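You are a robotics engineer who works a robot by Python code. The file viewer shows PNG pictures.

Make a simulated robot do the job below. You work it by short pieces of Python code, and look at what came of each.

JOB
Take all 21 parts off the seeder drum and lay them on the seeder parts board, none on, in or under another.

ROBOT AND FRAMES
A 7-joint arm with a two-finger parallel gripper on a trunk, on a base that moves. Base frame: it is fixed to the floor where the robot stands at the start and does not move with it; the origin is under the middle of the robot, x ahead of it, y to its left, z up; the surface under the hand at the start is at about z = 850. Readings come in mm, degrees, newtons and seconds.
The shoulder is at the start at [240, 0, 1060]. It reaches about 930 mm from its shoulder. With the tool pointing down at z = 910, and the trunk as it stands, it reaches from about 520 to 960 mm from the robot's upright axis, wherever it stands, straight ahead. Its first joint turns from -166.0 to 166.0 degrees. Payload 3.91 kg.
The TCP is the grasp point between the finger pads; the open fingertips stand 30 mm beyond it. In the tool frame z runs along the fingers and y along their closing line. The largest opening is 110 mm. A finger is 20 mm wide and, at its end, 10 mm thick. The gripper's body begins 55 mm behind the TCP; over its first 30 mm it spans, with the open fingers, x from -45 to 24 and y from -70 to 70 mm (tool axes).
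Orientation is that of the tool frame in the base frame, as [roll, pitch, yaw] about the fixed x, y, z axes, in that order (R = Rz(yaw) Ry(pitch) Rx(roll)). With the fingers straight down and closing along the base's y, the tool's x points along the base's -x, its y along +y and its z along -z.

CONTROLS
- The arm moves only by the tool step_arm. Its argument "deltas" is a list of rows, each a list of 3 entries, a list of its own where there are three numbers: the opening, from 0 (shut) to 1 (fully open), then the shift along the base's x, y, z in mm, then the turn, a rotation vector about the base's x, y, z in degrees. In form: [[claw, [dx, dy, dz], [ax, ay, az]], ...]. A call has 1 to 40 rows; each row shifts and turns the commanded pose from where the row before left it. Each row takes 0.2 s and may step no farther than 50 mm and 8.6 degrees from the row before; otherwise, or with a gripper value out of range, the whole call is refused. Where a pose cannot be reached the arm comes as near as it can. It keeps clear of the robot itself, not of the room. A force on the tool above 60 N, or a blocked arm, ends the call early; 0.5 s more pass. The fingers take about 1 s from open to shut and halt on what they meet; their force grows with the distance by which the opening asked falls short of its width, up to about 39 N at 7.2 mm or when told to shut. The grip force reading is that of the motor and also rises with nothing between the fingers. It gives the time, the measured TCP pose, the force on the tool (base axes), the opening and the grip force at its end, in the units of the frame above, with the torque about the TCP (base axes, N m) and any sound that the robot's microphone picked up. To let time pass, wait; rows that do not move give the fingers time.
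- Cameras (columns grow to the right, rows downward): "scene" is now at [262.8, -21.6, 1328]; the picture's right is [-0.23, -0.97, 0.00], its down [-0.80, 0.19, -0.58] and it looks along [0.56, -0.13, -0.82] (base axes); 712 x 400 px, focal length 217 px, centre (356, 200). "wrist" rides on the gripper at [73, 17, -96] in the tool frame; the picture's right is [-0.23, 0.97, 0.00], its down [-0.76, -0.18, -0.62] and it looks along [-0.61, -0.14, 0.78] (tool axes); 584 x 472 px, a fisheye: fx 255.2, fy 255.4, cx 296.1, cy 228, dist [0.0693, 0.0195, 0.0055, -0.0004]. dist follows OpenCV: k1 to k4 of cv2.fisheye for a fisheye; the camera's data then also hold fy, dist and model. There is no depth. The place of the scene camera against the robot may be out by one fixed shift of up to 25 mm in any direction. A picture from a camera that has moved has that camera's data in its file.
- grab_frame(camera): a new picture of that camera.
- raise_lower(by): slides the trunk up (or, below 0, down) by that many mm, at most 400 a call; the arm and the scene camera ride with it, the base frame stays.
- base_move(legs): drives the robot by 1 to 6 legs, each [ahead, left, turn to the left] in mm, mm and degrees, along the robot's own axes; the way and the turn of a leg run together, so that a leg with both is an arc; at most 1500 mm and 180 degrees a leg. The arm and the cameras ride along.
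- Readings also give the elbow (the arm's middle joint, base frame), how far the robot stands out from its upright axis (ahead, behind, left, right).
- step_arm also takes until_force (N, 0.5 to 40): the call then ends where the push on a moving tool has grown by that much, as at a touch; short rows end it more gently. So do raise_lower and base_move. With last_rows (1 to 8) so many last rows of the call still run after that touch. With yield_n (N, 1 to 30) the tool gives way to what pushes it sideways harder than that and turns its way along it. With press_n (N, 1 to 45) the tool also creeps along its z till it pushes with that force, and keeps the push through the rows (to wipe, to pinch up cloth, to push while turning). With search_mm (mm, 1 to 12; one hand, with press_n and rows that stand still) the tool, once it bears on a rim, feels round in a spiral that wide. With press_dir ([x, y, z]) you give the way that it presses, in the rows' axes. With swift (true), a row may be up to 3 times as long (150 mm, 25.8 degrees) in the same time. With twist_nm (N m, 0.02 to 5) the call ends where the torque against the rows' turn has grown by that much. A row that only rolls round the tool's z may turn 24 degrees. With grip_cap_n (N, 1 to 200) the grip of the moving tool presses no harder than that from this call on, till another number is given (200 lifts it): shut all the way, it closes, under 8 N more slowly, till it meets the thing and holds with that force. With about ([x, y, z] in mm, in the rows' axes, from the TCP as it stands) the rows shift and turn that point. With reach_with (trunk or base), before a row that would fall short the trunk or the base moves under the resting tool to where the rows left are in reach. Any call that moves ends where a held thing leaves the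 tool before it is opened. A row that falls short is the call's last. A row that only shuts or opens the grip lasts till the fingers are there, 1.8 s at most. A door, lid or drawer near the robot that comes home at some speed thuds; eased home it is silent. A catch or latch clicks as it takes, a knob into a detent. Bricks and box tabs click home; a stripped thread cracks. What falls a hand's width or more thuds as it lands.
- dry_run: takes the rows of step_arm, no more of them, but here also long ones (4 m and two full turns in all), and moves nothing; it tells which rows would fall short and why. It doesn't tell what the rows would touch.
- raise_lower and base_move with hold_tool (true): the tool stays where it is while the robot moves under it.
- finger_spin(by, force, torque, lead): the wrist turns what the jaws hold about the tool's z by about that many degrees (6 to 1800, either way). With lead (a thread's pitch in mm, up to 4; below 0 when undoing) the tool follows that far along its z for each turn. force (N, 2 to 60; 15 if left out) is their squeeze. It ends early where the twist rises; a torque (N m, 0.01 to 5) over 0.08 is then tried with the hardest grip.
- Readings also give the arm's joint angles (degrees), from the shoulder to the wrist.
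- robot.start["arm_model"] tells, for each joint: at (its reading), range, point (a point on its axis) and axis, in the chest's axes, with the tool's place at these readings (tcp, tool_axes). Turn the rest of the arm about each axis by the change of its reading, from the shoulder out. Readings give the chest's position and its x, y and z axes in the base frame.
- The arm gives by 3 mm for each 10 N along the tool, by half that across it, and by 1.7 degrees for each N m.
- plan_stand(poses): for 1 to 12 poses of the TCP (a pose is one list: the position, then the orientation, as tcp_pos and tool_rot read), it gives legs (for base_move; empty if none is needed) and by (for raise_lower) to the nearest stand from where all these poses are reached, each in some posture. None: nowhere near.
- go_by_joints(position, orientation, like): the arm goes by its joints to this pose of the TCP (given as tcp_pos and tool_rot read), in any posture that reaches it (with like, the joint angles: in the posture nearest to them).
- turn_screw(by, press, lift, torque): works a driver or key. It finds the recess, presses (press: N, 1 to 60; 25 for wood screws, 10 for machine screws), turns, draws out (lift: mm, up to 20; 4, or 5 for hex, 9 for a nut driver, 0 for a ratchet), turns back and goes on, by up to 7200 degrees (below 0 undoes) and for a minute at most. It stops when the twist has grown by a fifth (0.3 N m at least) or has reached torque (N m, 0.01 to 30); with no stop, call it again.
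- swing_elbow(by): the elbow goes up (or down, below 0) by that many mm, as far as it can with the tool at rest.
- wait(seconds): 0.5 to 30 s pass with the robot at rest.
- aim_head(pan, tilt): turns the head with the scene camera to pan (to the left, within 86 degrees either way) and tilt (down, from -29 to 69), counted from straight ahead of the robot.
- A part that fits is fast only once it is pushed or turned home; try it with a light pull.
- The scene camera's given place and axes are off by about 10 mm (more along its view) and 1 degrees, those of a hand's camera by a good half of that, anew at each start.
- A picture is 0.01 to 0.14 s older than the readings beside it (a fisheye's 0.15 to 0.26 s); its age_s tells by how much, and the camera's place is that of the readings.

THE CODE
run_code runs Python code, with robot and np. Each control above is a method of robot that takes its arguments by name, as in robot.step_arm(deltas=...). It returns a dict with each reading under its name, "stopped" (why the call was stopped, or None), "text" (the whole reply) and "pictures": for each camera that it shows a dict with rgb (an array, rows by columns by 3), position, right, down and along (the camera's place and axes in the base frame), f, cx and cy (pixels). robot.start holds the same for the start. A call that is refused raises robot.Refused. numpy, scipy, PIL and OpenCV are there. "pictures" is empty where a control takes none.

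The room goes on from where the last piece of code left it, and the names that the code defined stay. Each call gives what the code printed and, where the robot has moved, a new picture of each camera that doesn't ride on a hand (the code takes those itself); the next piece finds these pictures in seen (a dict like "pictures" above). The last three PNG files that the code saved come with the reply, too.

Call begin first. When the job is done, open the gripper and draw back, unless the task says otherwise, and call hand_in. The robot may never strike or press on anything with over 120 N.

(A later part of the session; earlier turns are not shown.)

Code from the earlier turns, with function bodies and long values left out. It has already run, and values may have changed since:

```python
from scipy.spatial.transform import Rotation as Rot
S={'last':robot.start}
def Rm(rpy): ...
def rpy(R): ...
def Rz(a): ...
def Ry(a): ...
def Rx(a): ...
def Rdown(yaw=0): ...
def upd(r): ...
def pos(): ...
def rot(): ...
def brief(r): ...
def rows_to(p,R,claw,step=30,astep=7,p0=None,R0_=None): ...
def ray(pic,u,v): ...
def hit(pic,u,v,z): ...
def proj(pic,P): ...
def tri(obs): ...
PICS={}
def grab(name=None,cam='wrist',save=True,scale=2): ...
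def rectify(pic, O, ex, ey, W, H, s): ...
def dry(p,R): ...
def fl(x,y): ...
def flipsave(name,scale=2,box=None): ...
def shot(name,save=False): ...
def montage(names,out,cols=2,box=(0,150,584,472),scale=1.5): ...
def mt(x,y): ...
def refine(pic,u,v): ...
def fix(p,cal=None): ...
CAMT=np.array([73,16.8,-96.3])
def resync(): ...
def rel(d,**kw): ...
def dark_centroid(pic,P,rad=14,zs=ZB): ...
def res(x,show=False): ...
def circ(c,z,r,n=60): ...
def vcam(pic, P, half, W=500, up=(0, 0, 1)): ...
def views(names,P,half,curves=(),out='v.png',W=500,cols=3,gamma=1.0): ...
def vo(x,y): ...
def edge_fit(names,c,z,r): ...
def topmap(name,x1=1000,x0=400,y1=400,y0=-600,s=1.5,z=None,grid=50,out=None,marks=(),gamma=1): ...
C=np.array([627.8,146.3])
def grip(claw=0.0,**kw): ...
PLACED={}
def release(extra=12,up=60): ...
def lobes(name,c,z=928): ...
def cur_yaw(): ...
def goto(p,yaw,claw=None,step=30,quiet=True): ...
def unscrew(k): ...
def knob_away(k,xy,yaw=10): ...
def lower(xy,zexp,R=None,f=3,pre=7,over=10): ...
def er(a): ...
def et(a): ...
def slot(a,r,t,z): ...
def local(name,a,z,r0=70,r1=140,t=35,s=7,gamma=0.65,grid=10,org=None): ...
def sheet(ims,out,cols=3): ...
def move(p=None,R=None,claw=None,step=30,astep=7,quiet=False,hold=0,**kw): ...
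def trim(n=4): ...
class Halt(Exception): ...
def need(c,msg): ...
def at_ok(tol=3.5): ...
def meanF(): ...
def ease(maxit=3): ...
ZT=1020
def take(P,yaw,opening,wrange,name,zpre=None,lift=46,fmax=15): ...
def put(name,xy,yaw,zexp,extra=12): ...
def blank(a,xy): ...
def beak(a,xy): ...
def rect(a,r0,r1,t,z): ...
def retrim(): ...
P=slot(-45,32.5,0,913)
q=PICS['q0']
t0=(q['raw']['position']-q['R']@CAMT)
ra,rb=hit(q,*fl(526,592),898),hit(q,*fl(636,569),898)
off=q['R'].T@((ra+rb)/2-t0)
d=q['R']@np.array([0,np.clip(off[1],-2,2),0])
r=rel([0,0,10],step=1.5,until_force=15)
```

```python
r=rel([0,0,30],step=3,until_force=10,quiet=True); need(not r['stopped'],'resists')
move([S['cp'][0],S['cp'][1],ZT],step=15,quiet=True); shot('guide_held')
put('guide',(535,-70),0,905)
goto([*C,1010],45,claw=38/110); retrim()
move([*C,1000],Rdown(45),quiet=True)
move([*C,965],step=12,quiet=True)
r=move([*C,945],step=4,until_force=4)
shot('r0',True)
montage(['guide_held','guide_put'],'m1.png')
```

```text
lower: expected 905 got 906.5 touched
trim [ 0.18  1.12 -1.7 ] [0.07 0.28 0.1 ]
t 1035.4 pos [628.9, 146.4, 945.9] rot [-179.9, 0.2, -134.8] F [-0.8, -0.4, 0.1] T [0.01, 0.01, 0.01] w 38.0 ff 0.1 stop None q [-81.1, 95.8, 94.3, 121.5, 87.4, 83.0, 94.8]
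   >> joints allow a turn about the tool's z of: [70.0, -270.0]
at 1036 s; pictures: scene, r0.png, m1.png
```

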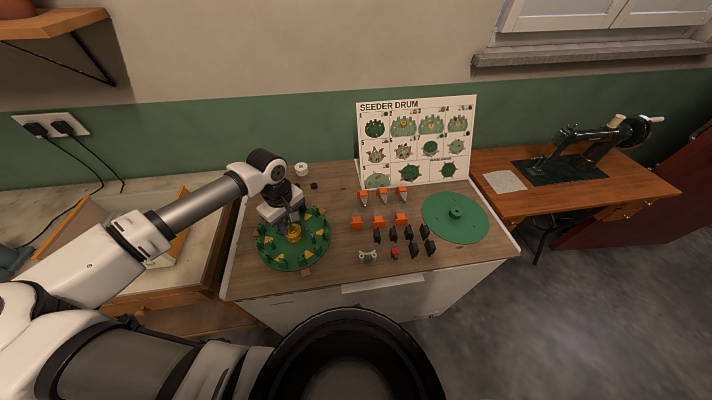

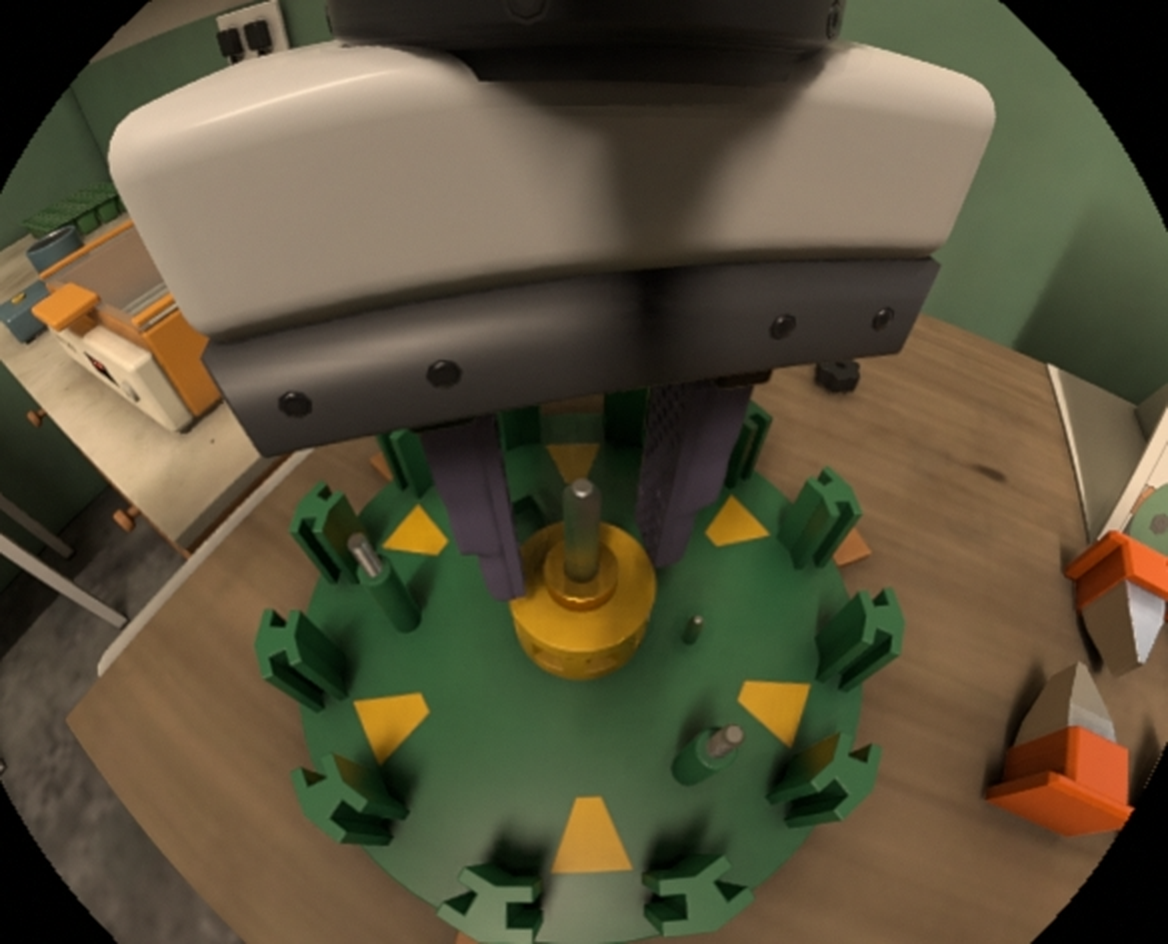

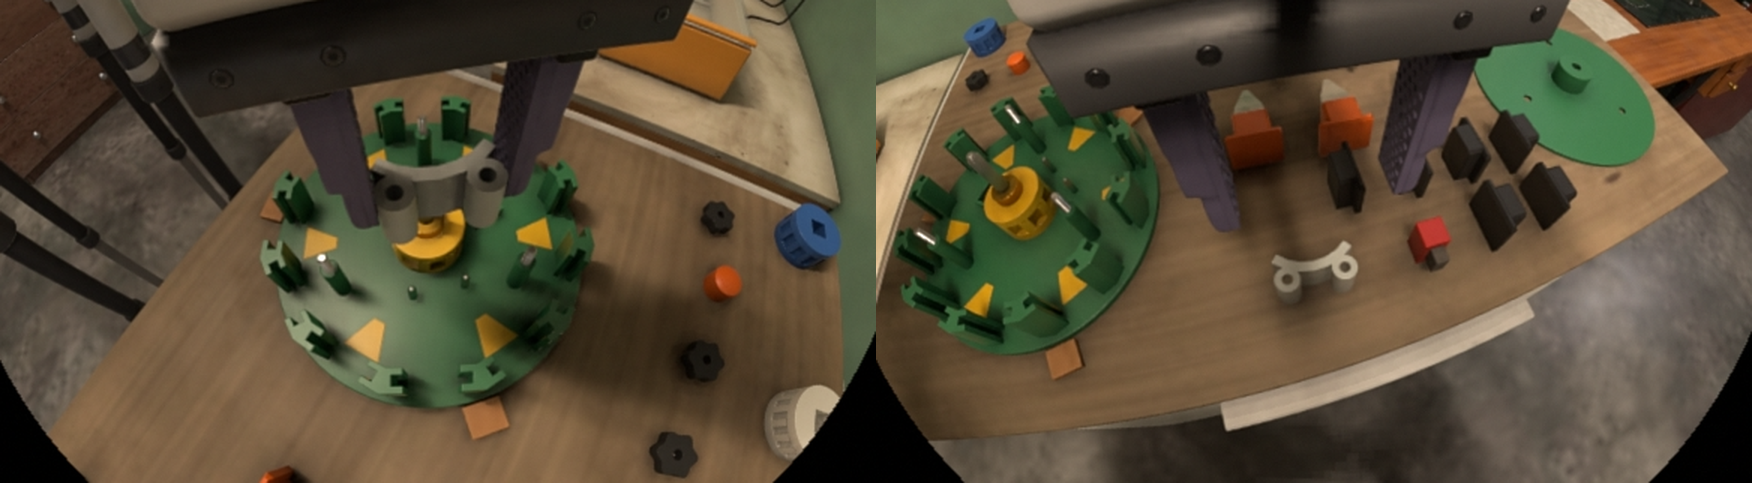

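```python
move([*C,936],step=4,quiet=True)
r=move([*C,920],step=1,until_force=3); need(r['stopped'],'no touch')
zt=S['cp'][2]; print('roller top at TCP',zt)
rel([0,0,1.0],quiet=True)
r=grip(0.0); print(ease())
r=rel([0,0,10],step=1.5,until_force=12)
shot('r1',True); brief(S['last'])
```

```text
t 1039.3 pos [626.5, 145.5, 930.1] rot [-179.9, 0.2, -134.8] F [-0.2, 0.9, 0.5] T [-0.04, 0.03, 0.01] w 38.0 ff 0.0 stop stopped in row 9: the force on the tool changed by as much as was asked; the commanded pose now lies on the row's line, as far along as the tool got q [-80.9, 94.9, 96.2, 121.4, 89.2, 82.0, 94.7]
   >> joints allow a turn about the tool's z of: [70.0, -270.0]
   >> stopped in row 9: the force on the tool changed by as much as was asked; the commanded pose now lies on the row's line, as far along as the tool got
roller top at TCP 930.1
t 1041.3 pos [627.4, 146.0, 930.9] rot [-179.9, 0.2, -134.8] F [0.0, 0.0, -0.1] T [0.0, 0.02, -0.02] w 22.1 ff 38.4 stop None q [-80.9, 95.0, 96.0, 121.5, 89.1, 82.0, 94.7]
   >> mean force: [0.12, 0.06, 0.12]
   >> joints allow a turn about the tool's z of: [70.0, -270.0]
[ 0.14 -0.17 -0.02]
t 1043.6 pos [628.3, 145.0, 940.6] rot [-179.9, 0.2, -134.8] F [0.5, 0.1, 0.0] T [0.0, -0.01, 0.03] w 22.1 ff 38.8 stop None q [-81.1, 95.6, 94.9, 121.6, 88.0, 82.6, 94.7]
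   >> joints allow a turn about the tool's z of: [70.0, -270.0]
t 1044.2 pos [628.3, 145.0, 940.5] rot [-179.9, 0.2, -134.8] F [-0.5, -0.1, -0.2] T [0.0, 0.02, 0.03] w 22.1 ff 38.9 stop None q [-81.1, 95.6, 95.0, 121.6, 88.0, 82.6, 94.7]
   >> mean force: [-0.44, 0.2, -0.24]
at 1044 s; pictures: scene, r1.png
```

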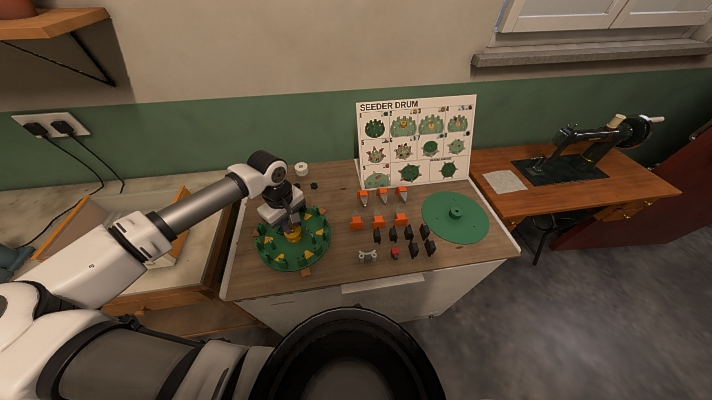

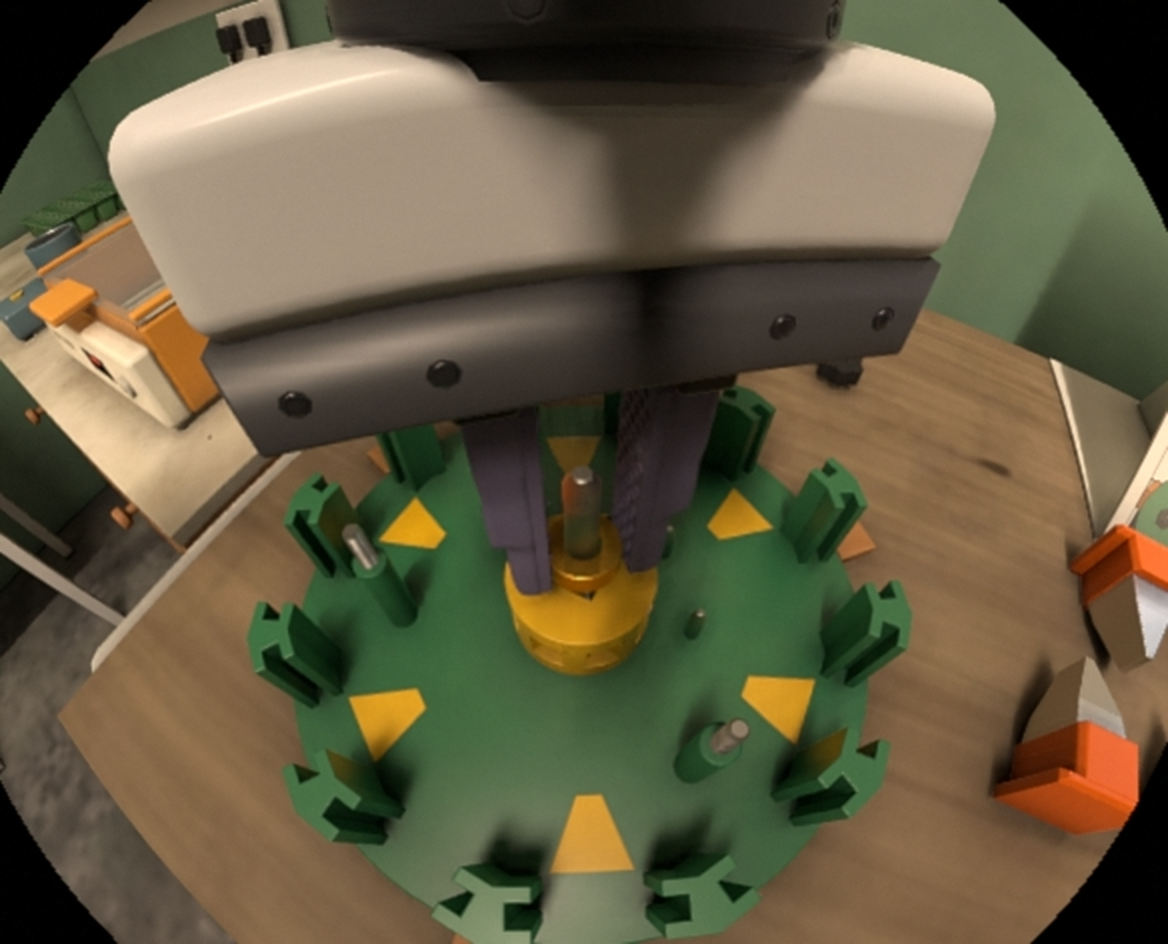

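```python
r=rel([0,0,48],step=2,until_force=6,quiet=True); need(not r['stopped'],'resists')
move([S['cp'][0],S['cp'][1],ZT],step=10,quiet=True); shot('washer_held'); print(S['last']['width'])
need(20<S['last']['width']<24,'lost')
put('washer',(592,-40),0,893)
montage(['washer_held','washer_put'],'m1.png')
```

```text
22.1
lower: expected 893 got 893.0 touched
at 1063 s; pictures: scene, m1.png
```

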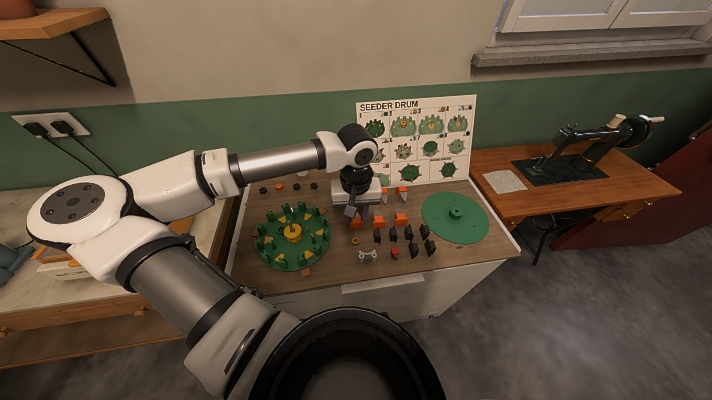

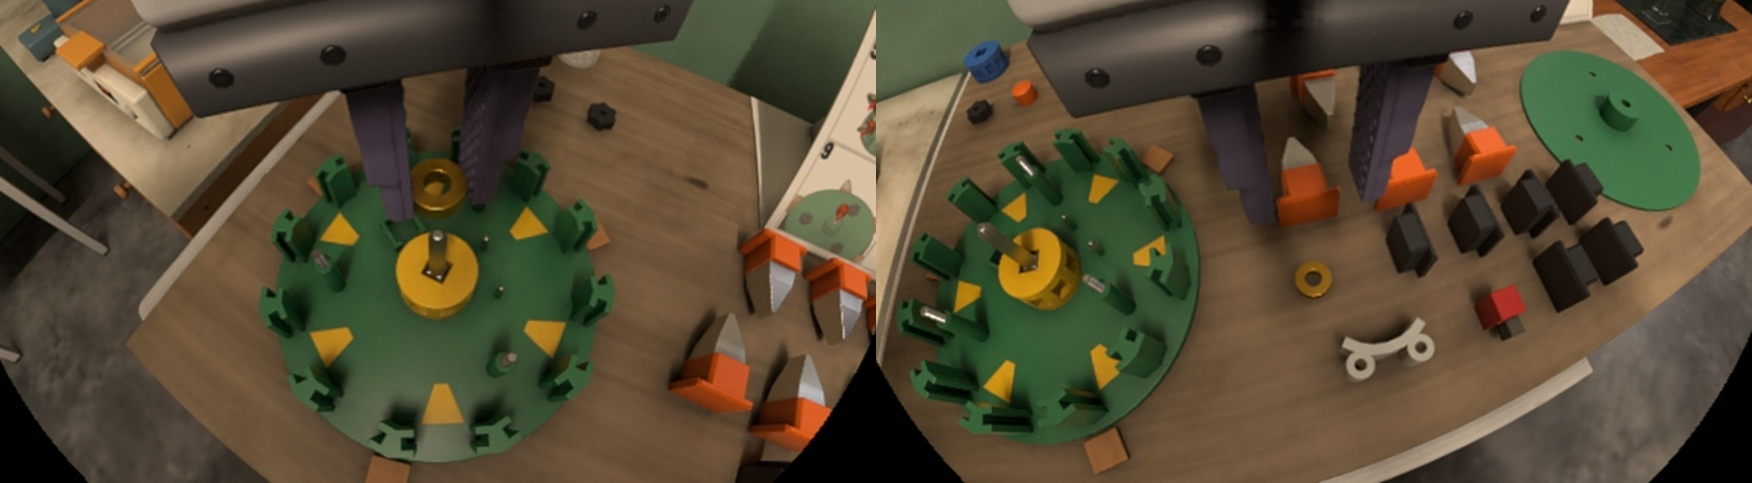

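```python
goto([*C,1010],45,claw=63/110); retrim()
take(np.array([*C,913.]),45,63,(45,52),'roller',zpre=945,lift=90)
flipsave('roller_held')
```

```text
trim [-1.4  -1.35  0.72] [ 0.25 -0.04  0.1 ]
roller grip width 48.8 F [-0.1, 0.4, 0.2] z 912.3
  F [ 0.24 -0.31 -0.35]
at 1083 s; pictures: scene, roller_held.png
```

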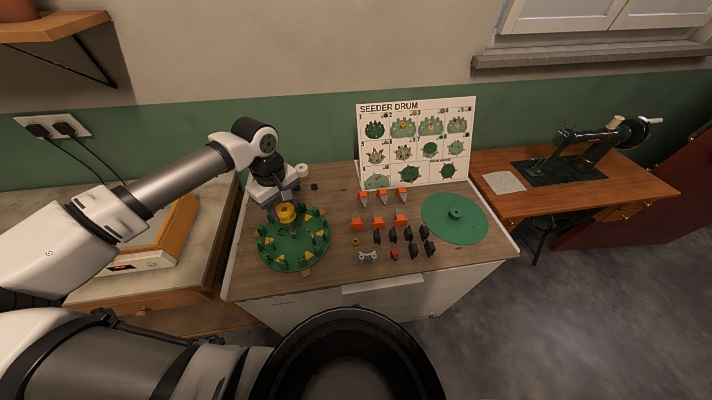

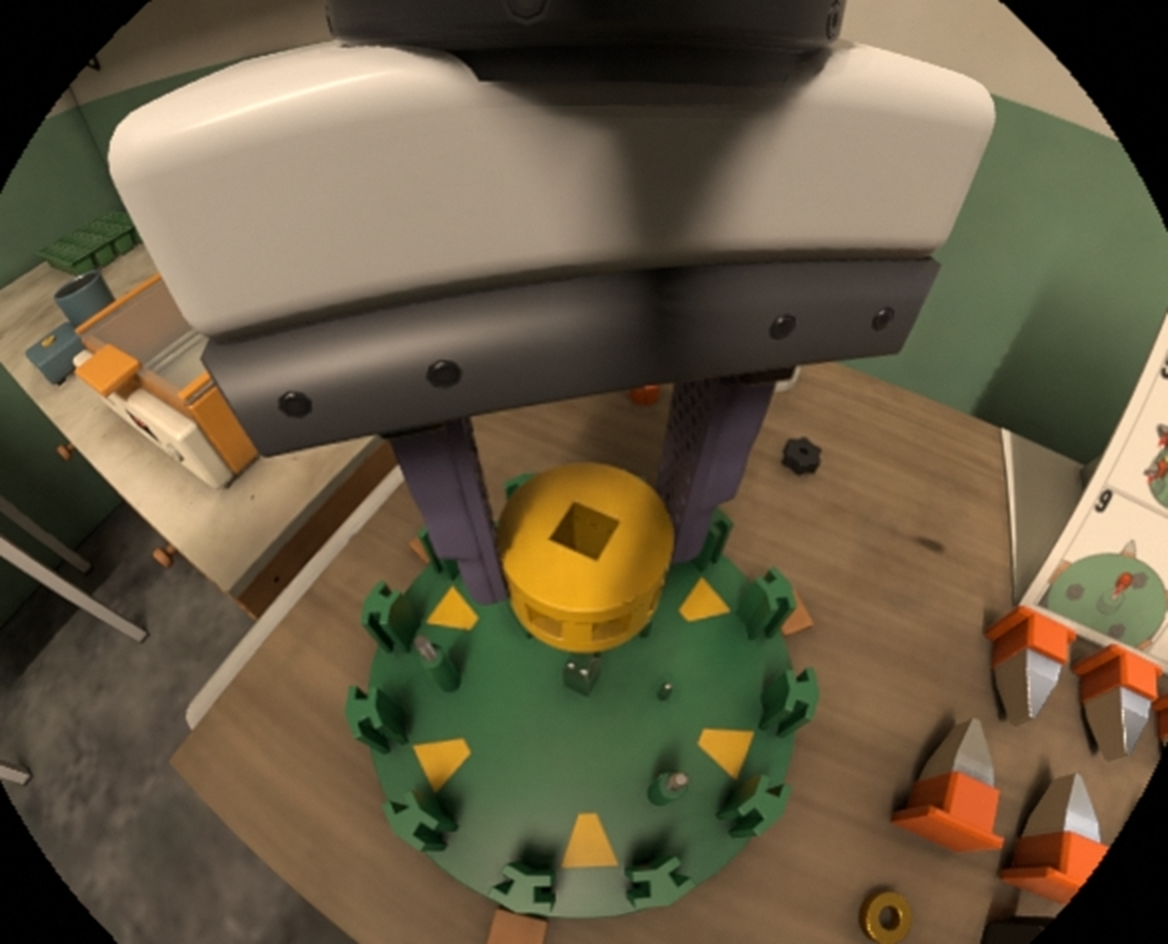

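```python
put('roller',(785,8),0,904)
goto([760,140,1120],0,claw=1.0); shot('z0')
goto([650,140,1100],0); shot('z1',True)
goto([660,-120,1120],0); shot('z2')
goto([690,-300,1120],0); shot('z3')
ims=[topmap(n,x1=980,x0=440,y1=360,y0=-540,s=0.98,out=False,gamma=0.75) for n in ('z0','z1','z2','z3')]
sheet(ims,'v.png',cols=2); flipsave('z2')
print(len(PLACED),PLACED)
```

```text
lower: expected 904 got 905.5 touched
21 {'cap': (845, 220), 'k1': (840, 155), 'k3': (838, 92), 'k2': (830, 277), 'cover': (660, -385), 'b303': (595, -255), 'b243': (595, -205), 'b183': (595, -155), 'b123': (595, -105), 'b63': (540, -255), 'b3': (538, -205), 'p273': (755, -225), 'p213': (753, -155), 'p333': (751, -85), 'p33': (660, -192), 'p93': (660, -121), 'p153': (660, -50), 'brush': (538, -150), 'guide': (535, -70), 'washer': (592, -40), 'roller': (785, 8)}
at 1104 s; pictures: scene, z1.png, v.png, z2.png
```

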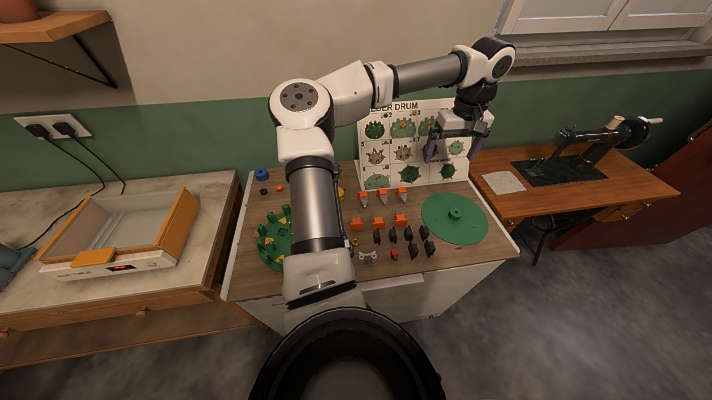

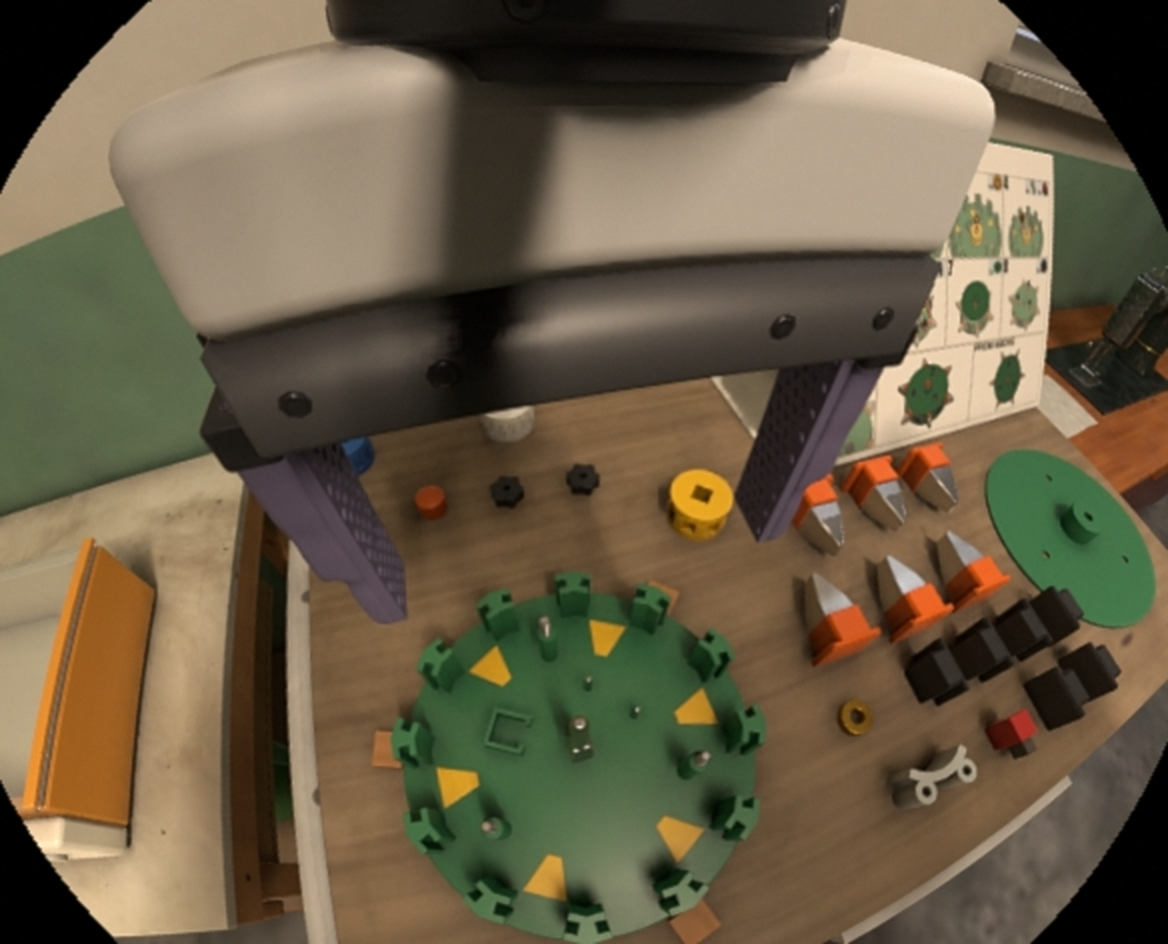

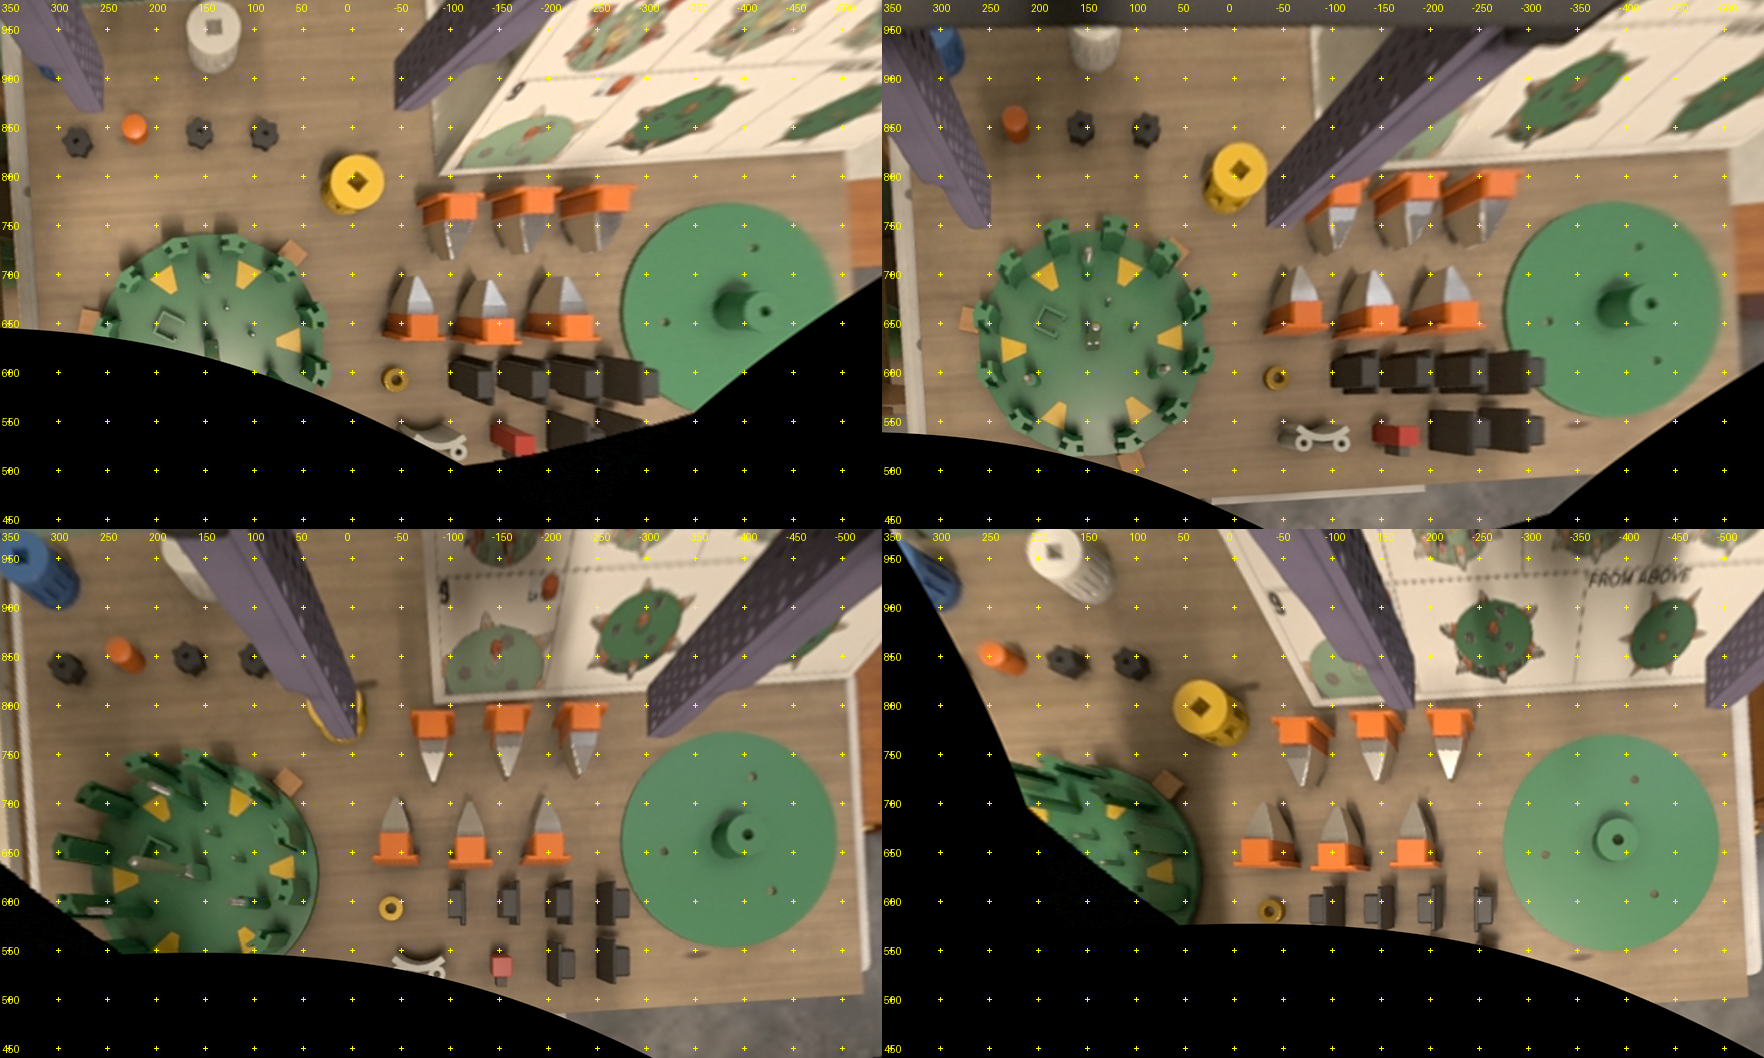

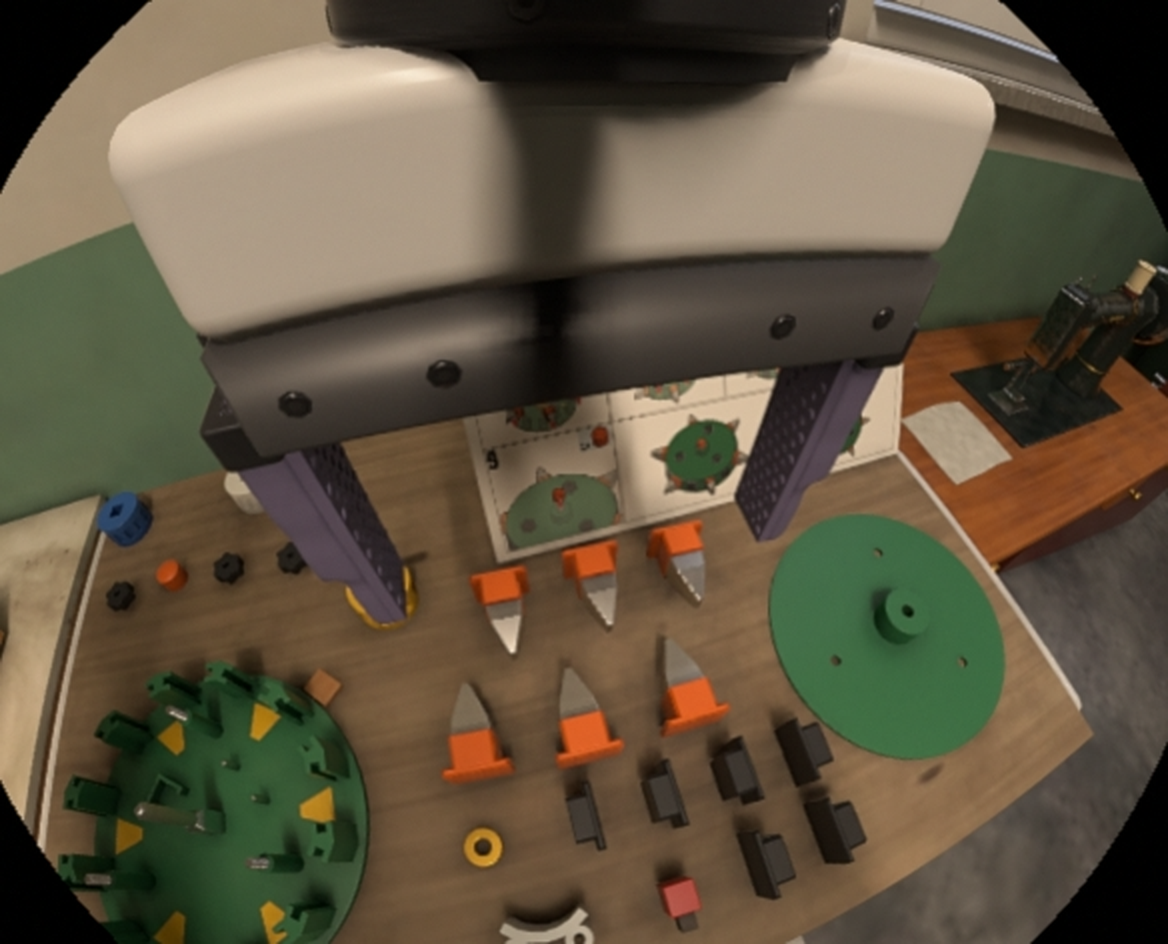

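```python
goto([580,-130,1160],0,claw=1.0)
r=upd(robot.wait(seconds=3)); brief(r)
shot('zz',True)
```

```text
t 1109.3 pos [581.3, -129.1, 1158.9] rot [180.0, 0.1, -179.9] F [-0.7, -0.5, 0.4] T [-0.02, -0.01, 0.0] w 109.7 ff 0.1 stop None q [-46.2, 111.4, 67.8, 120.7, 60.4, 96.6, 99.6]
   >> mean force: [-0.03, 0.09, -0.04]
at 1110 s; pictures: scene, zz.png
```

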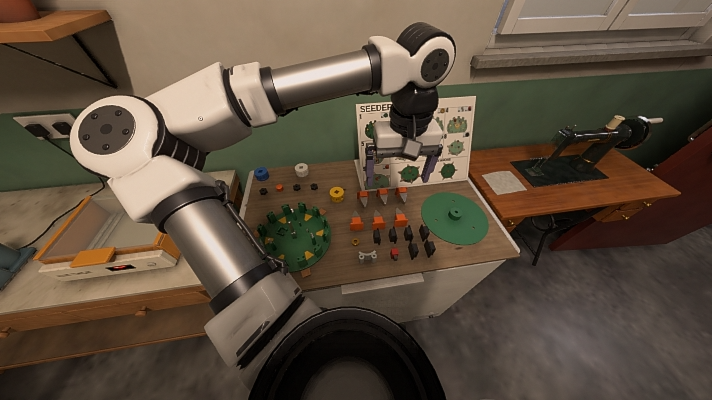

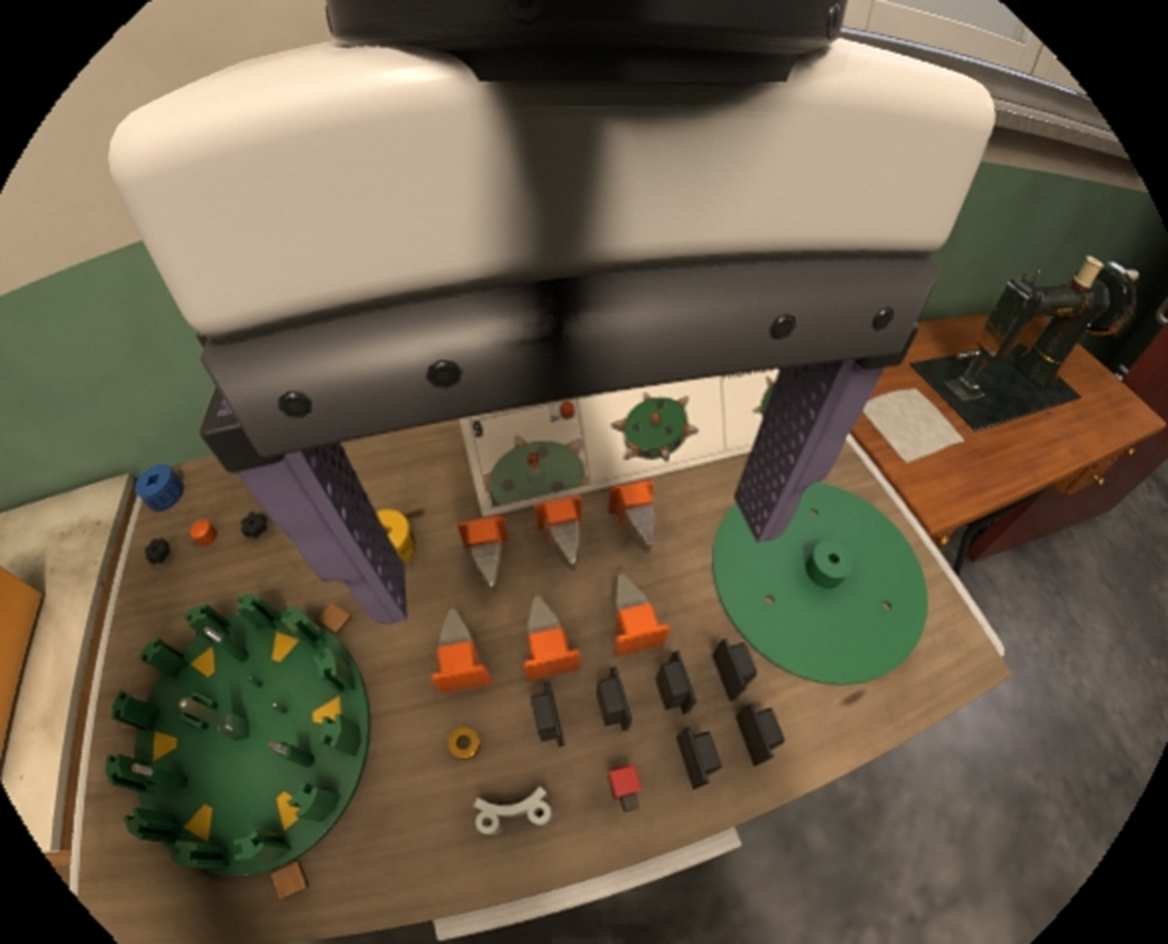

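Request:
hand_in()

```text
Handed in.
```

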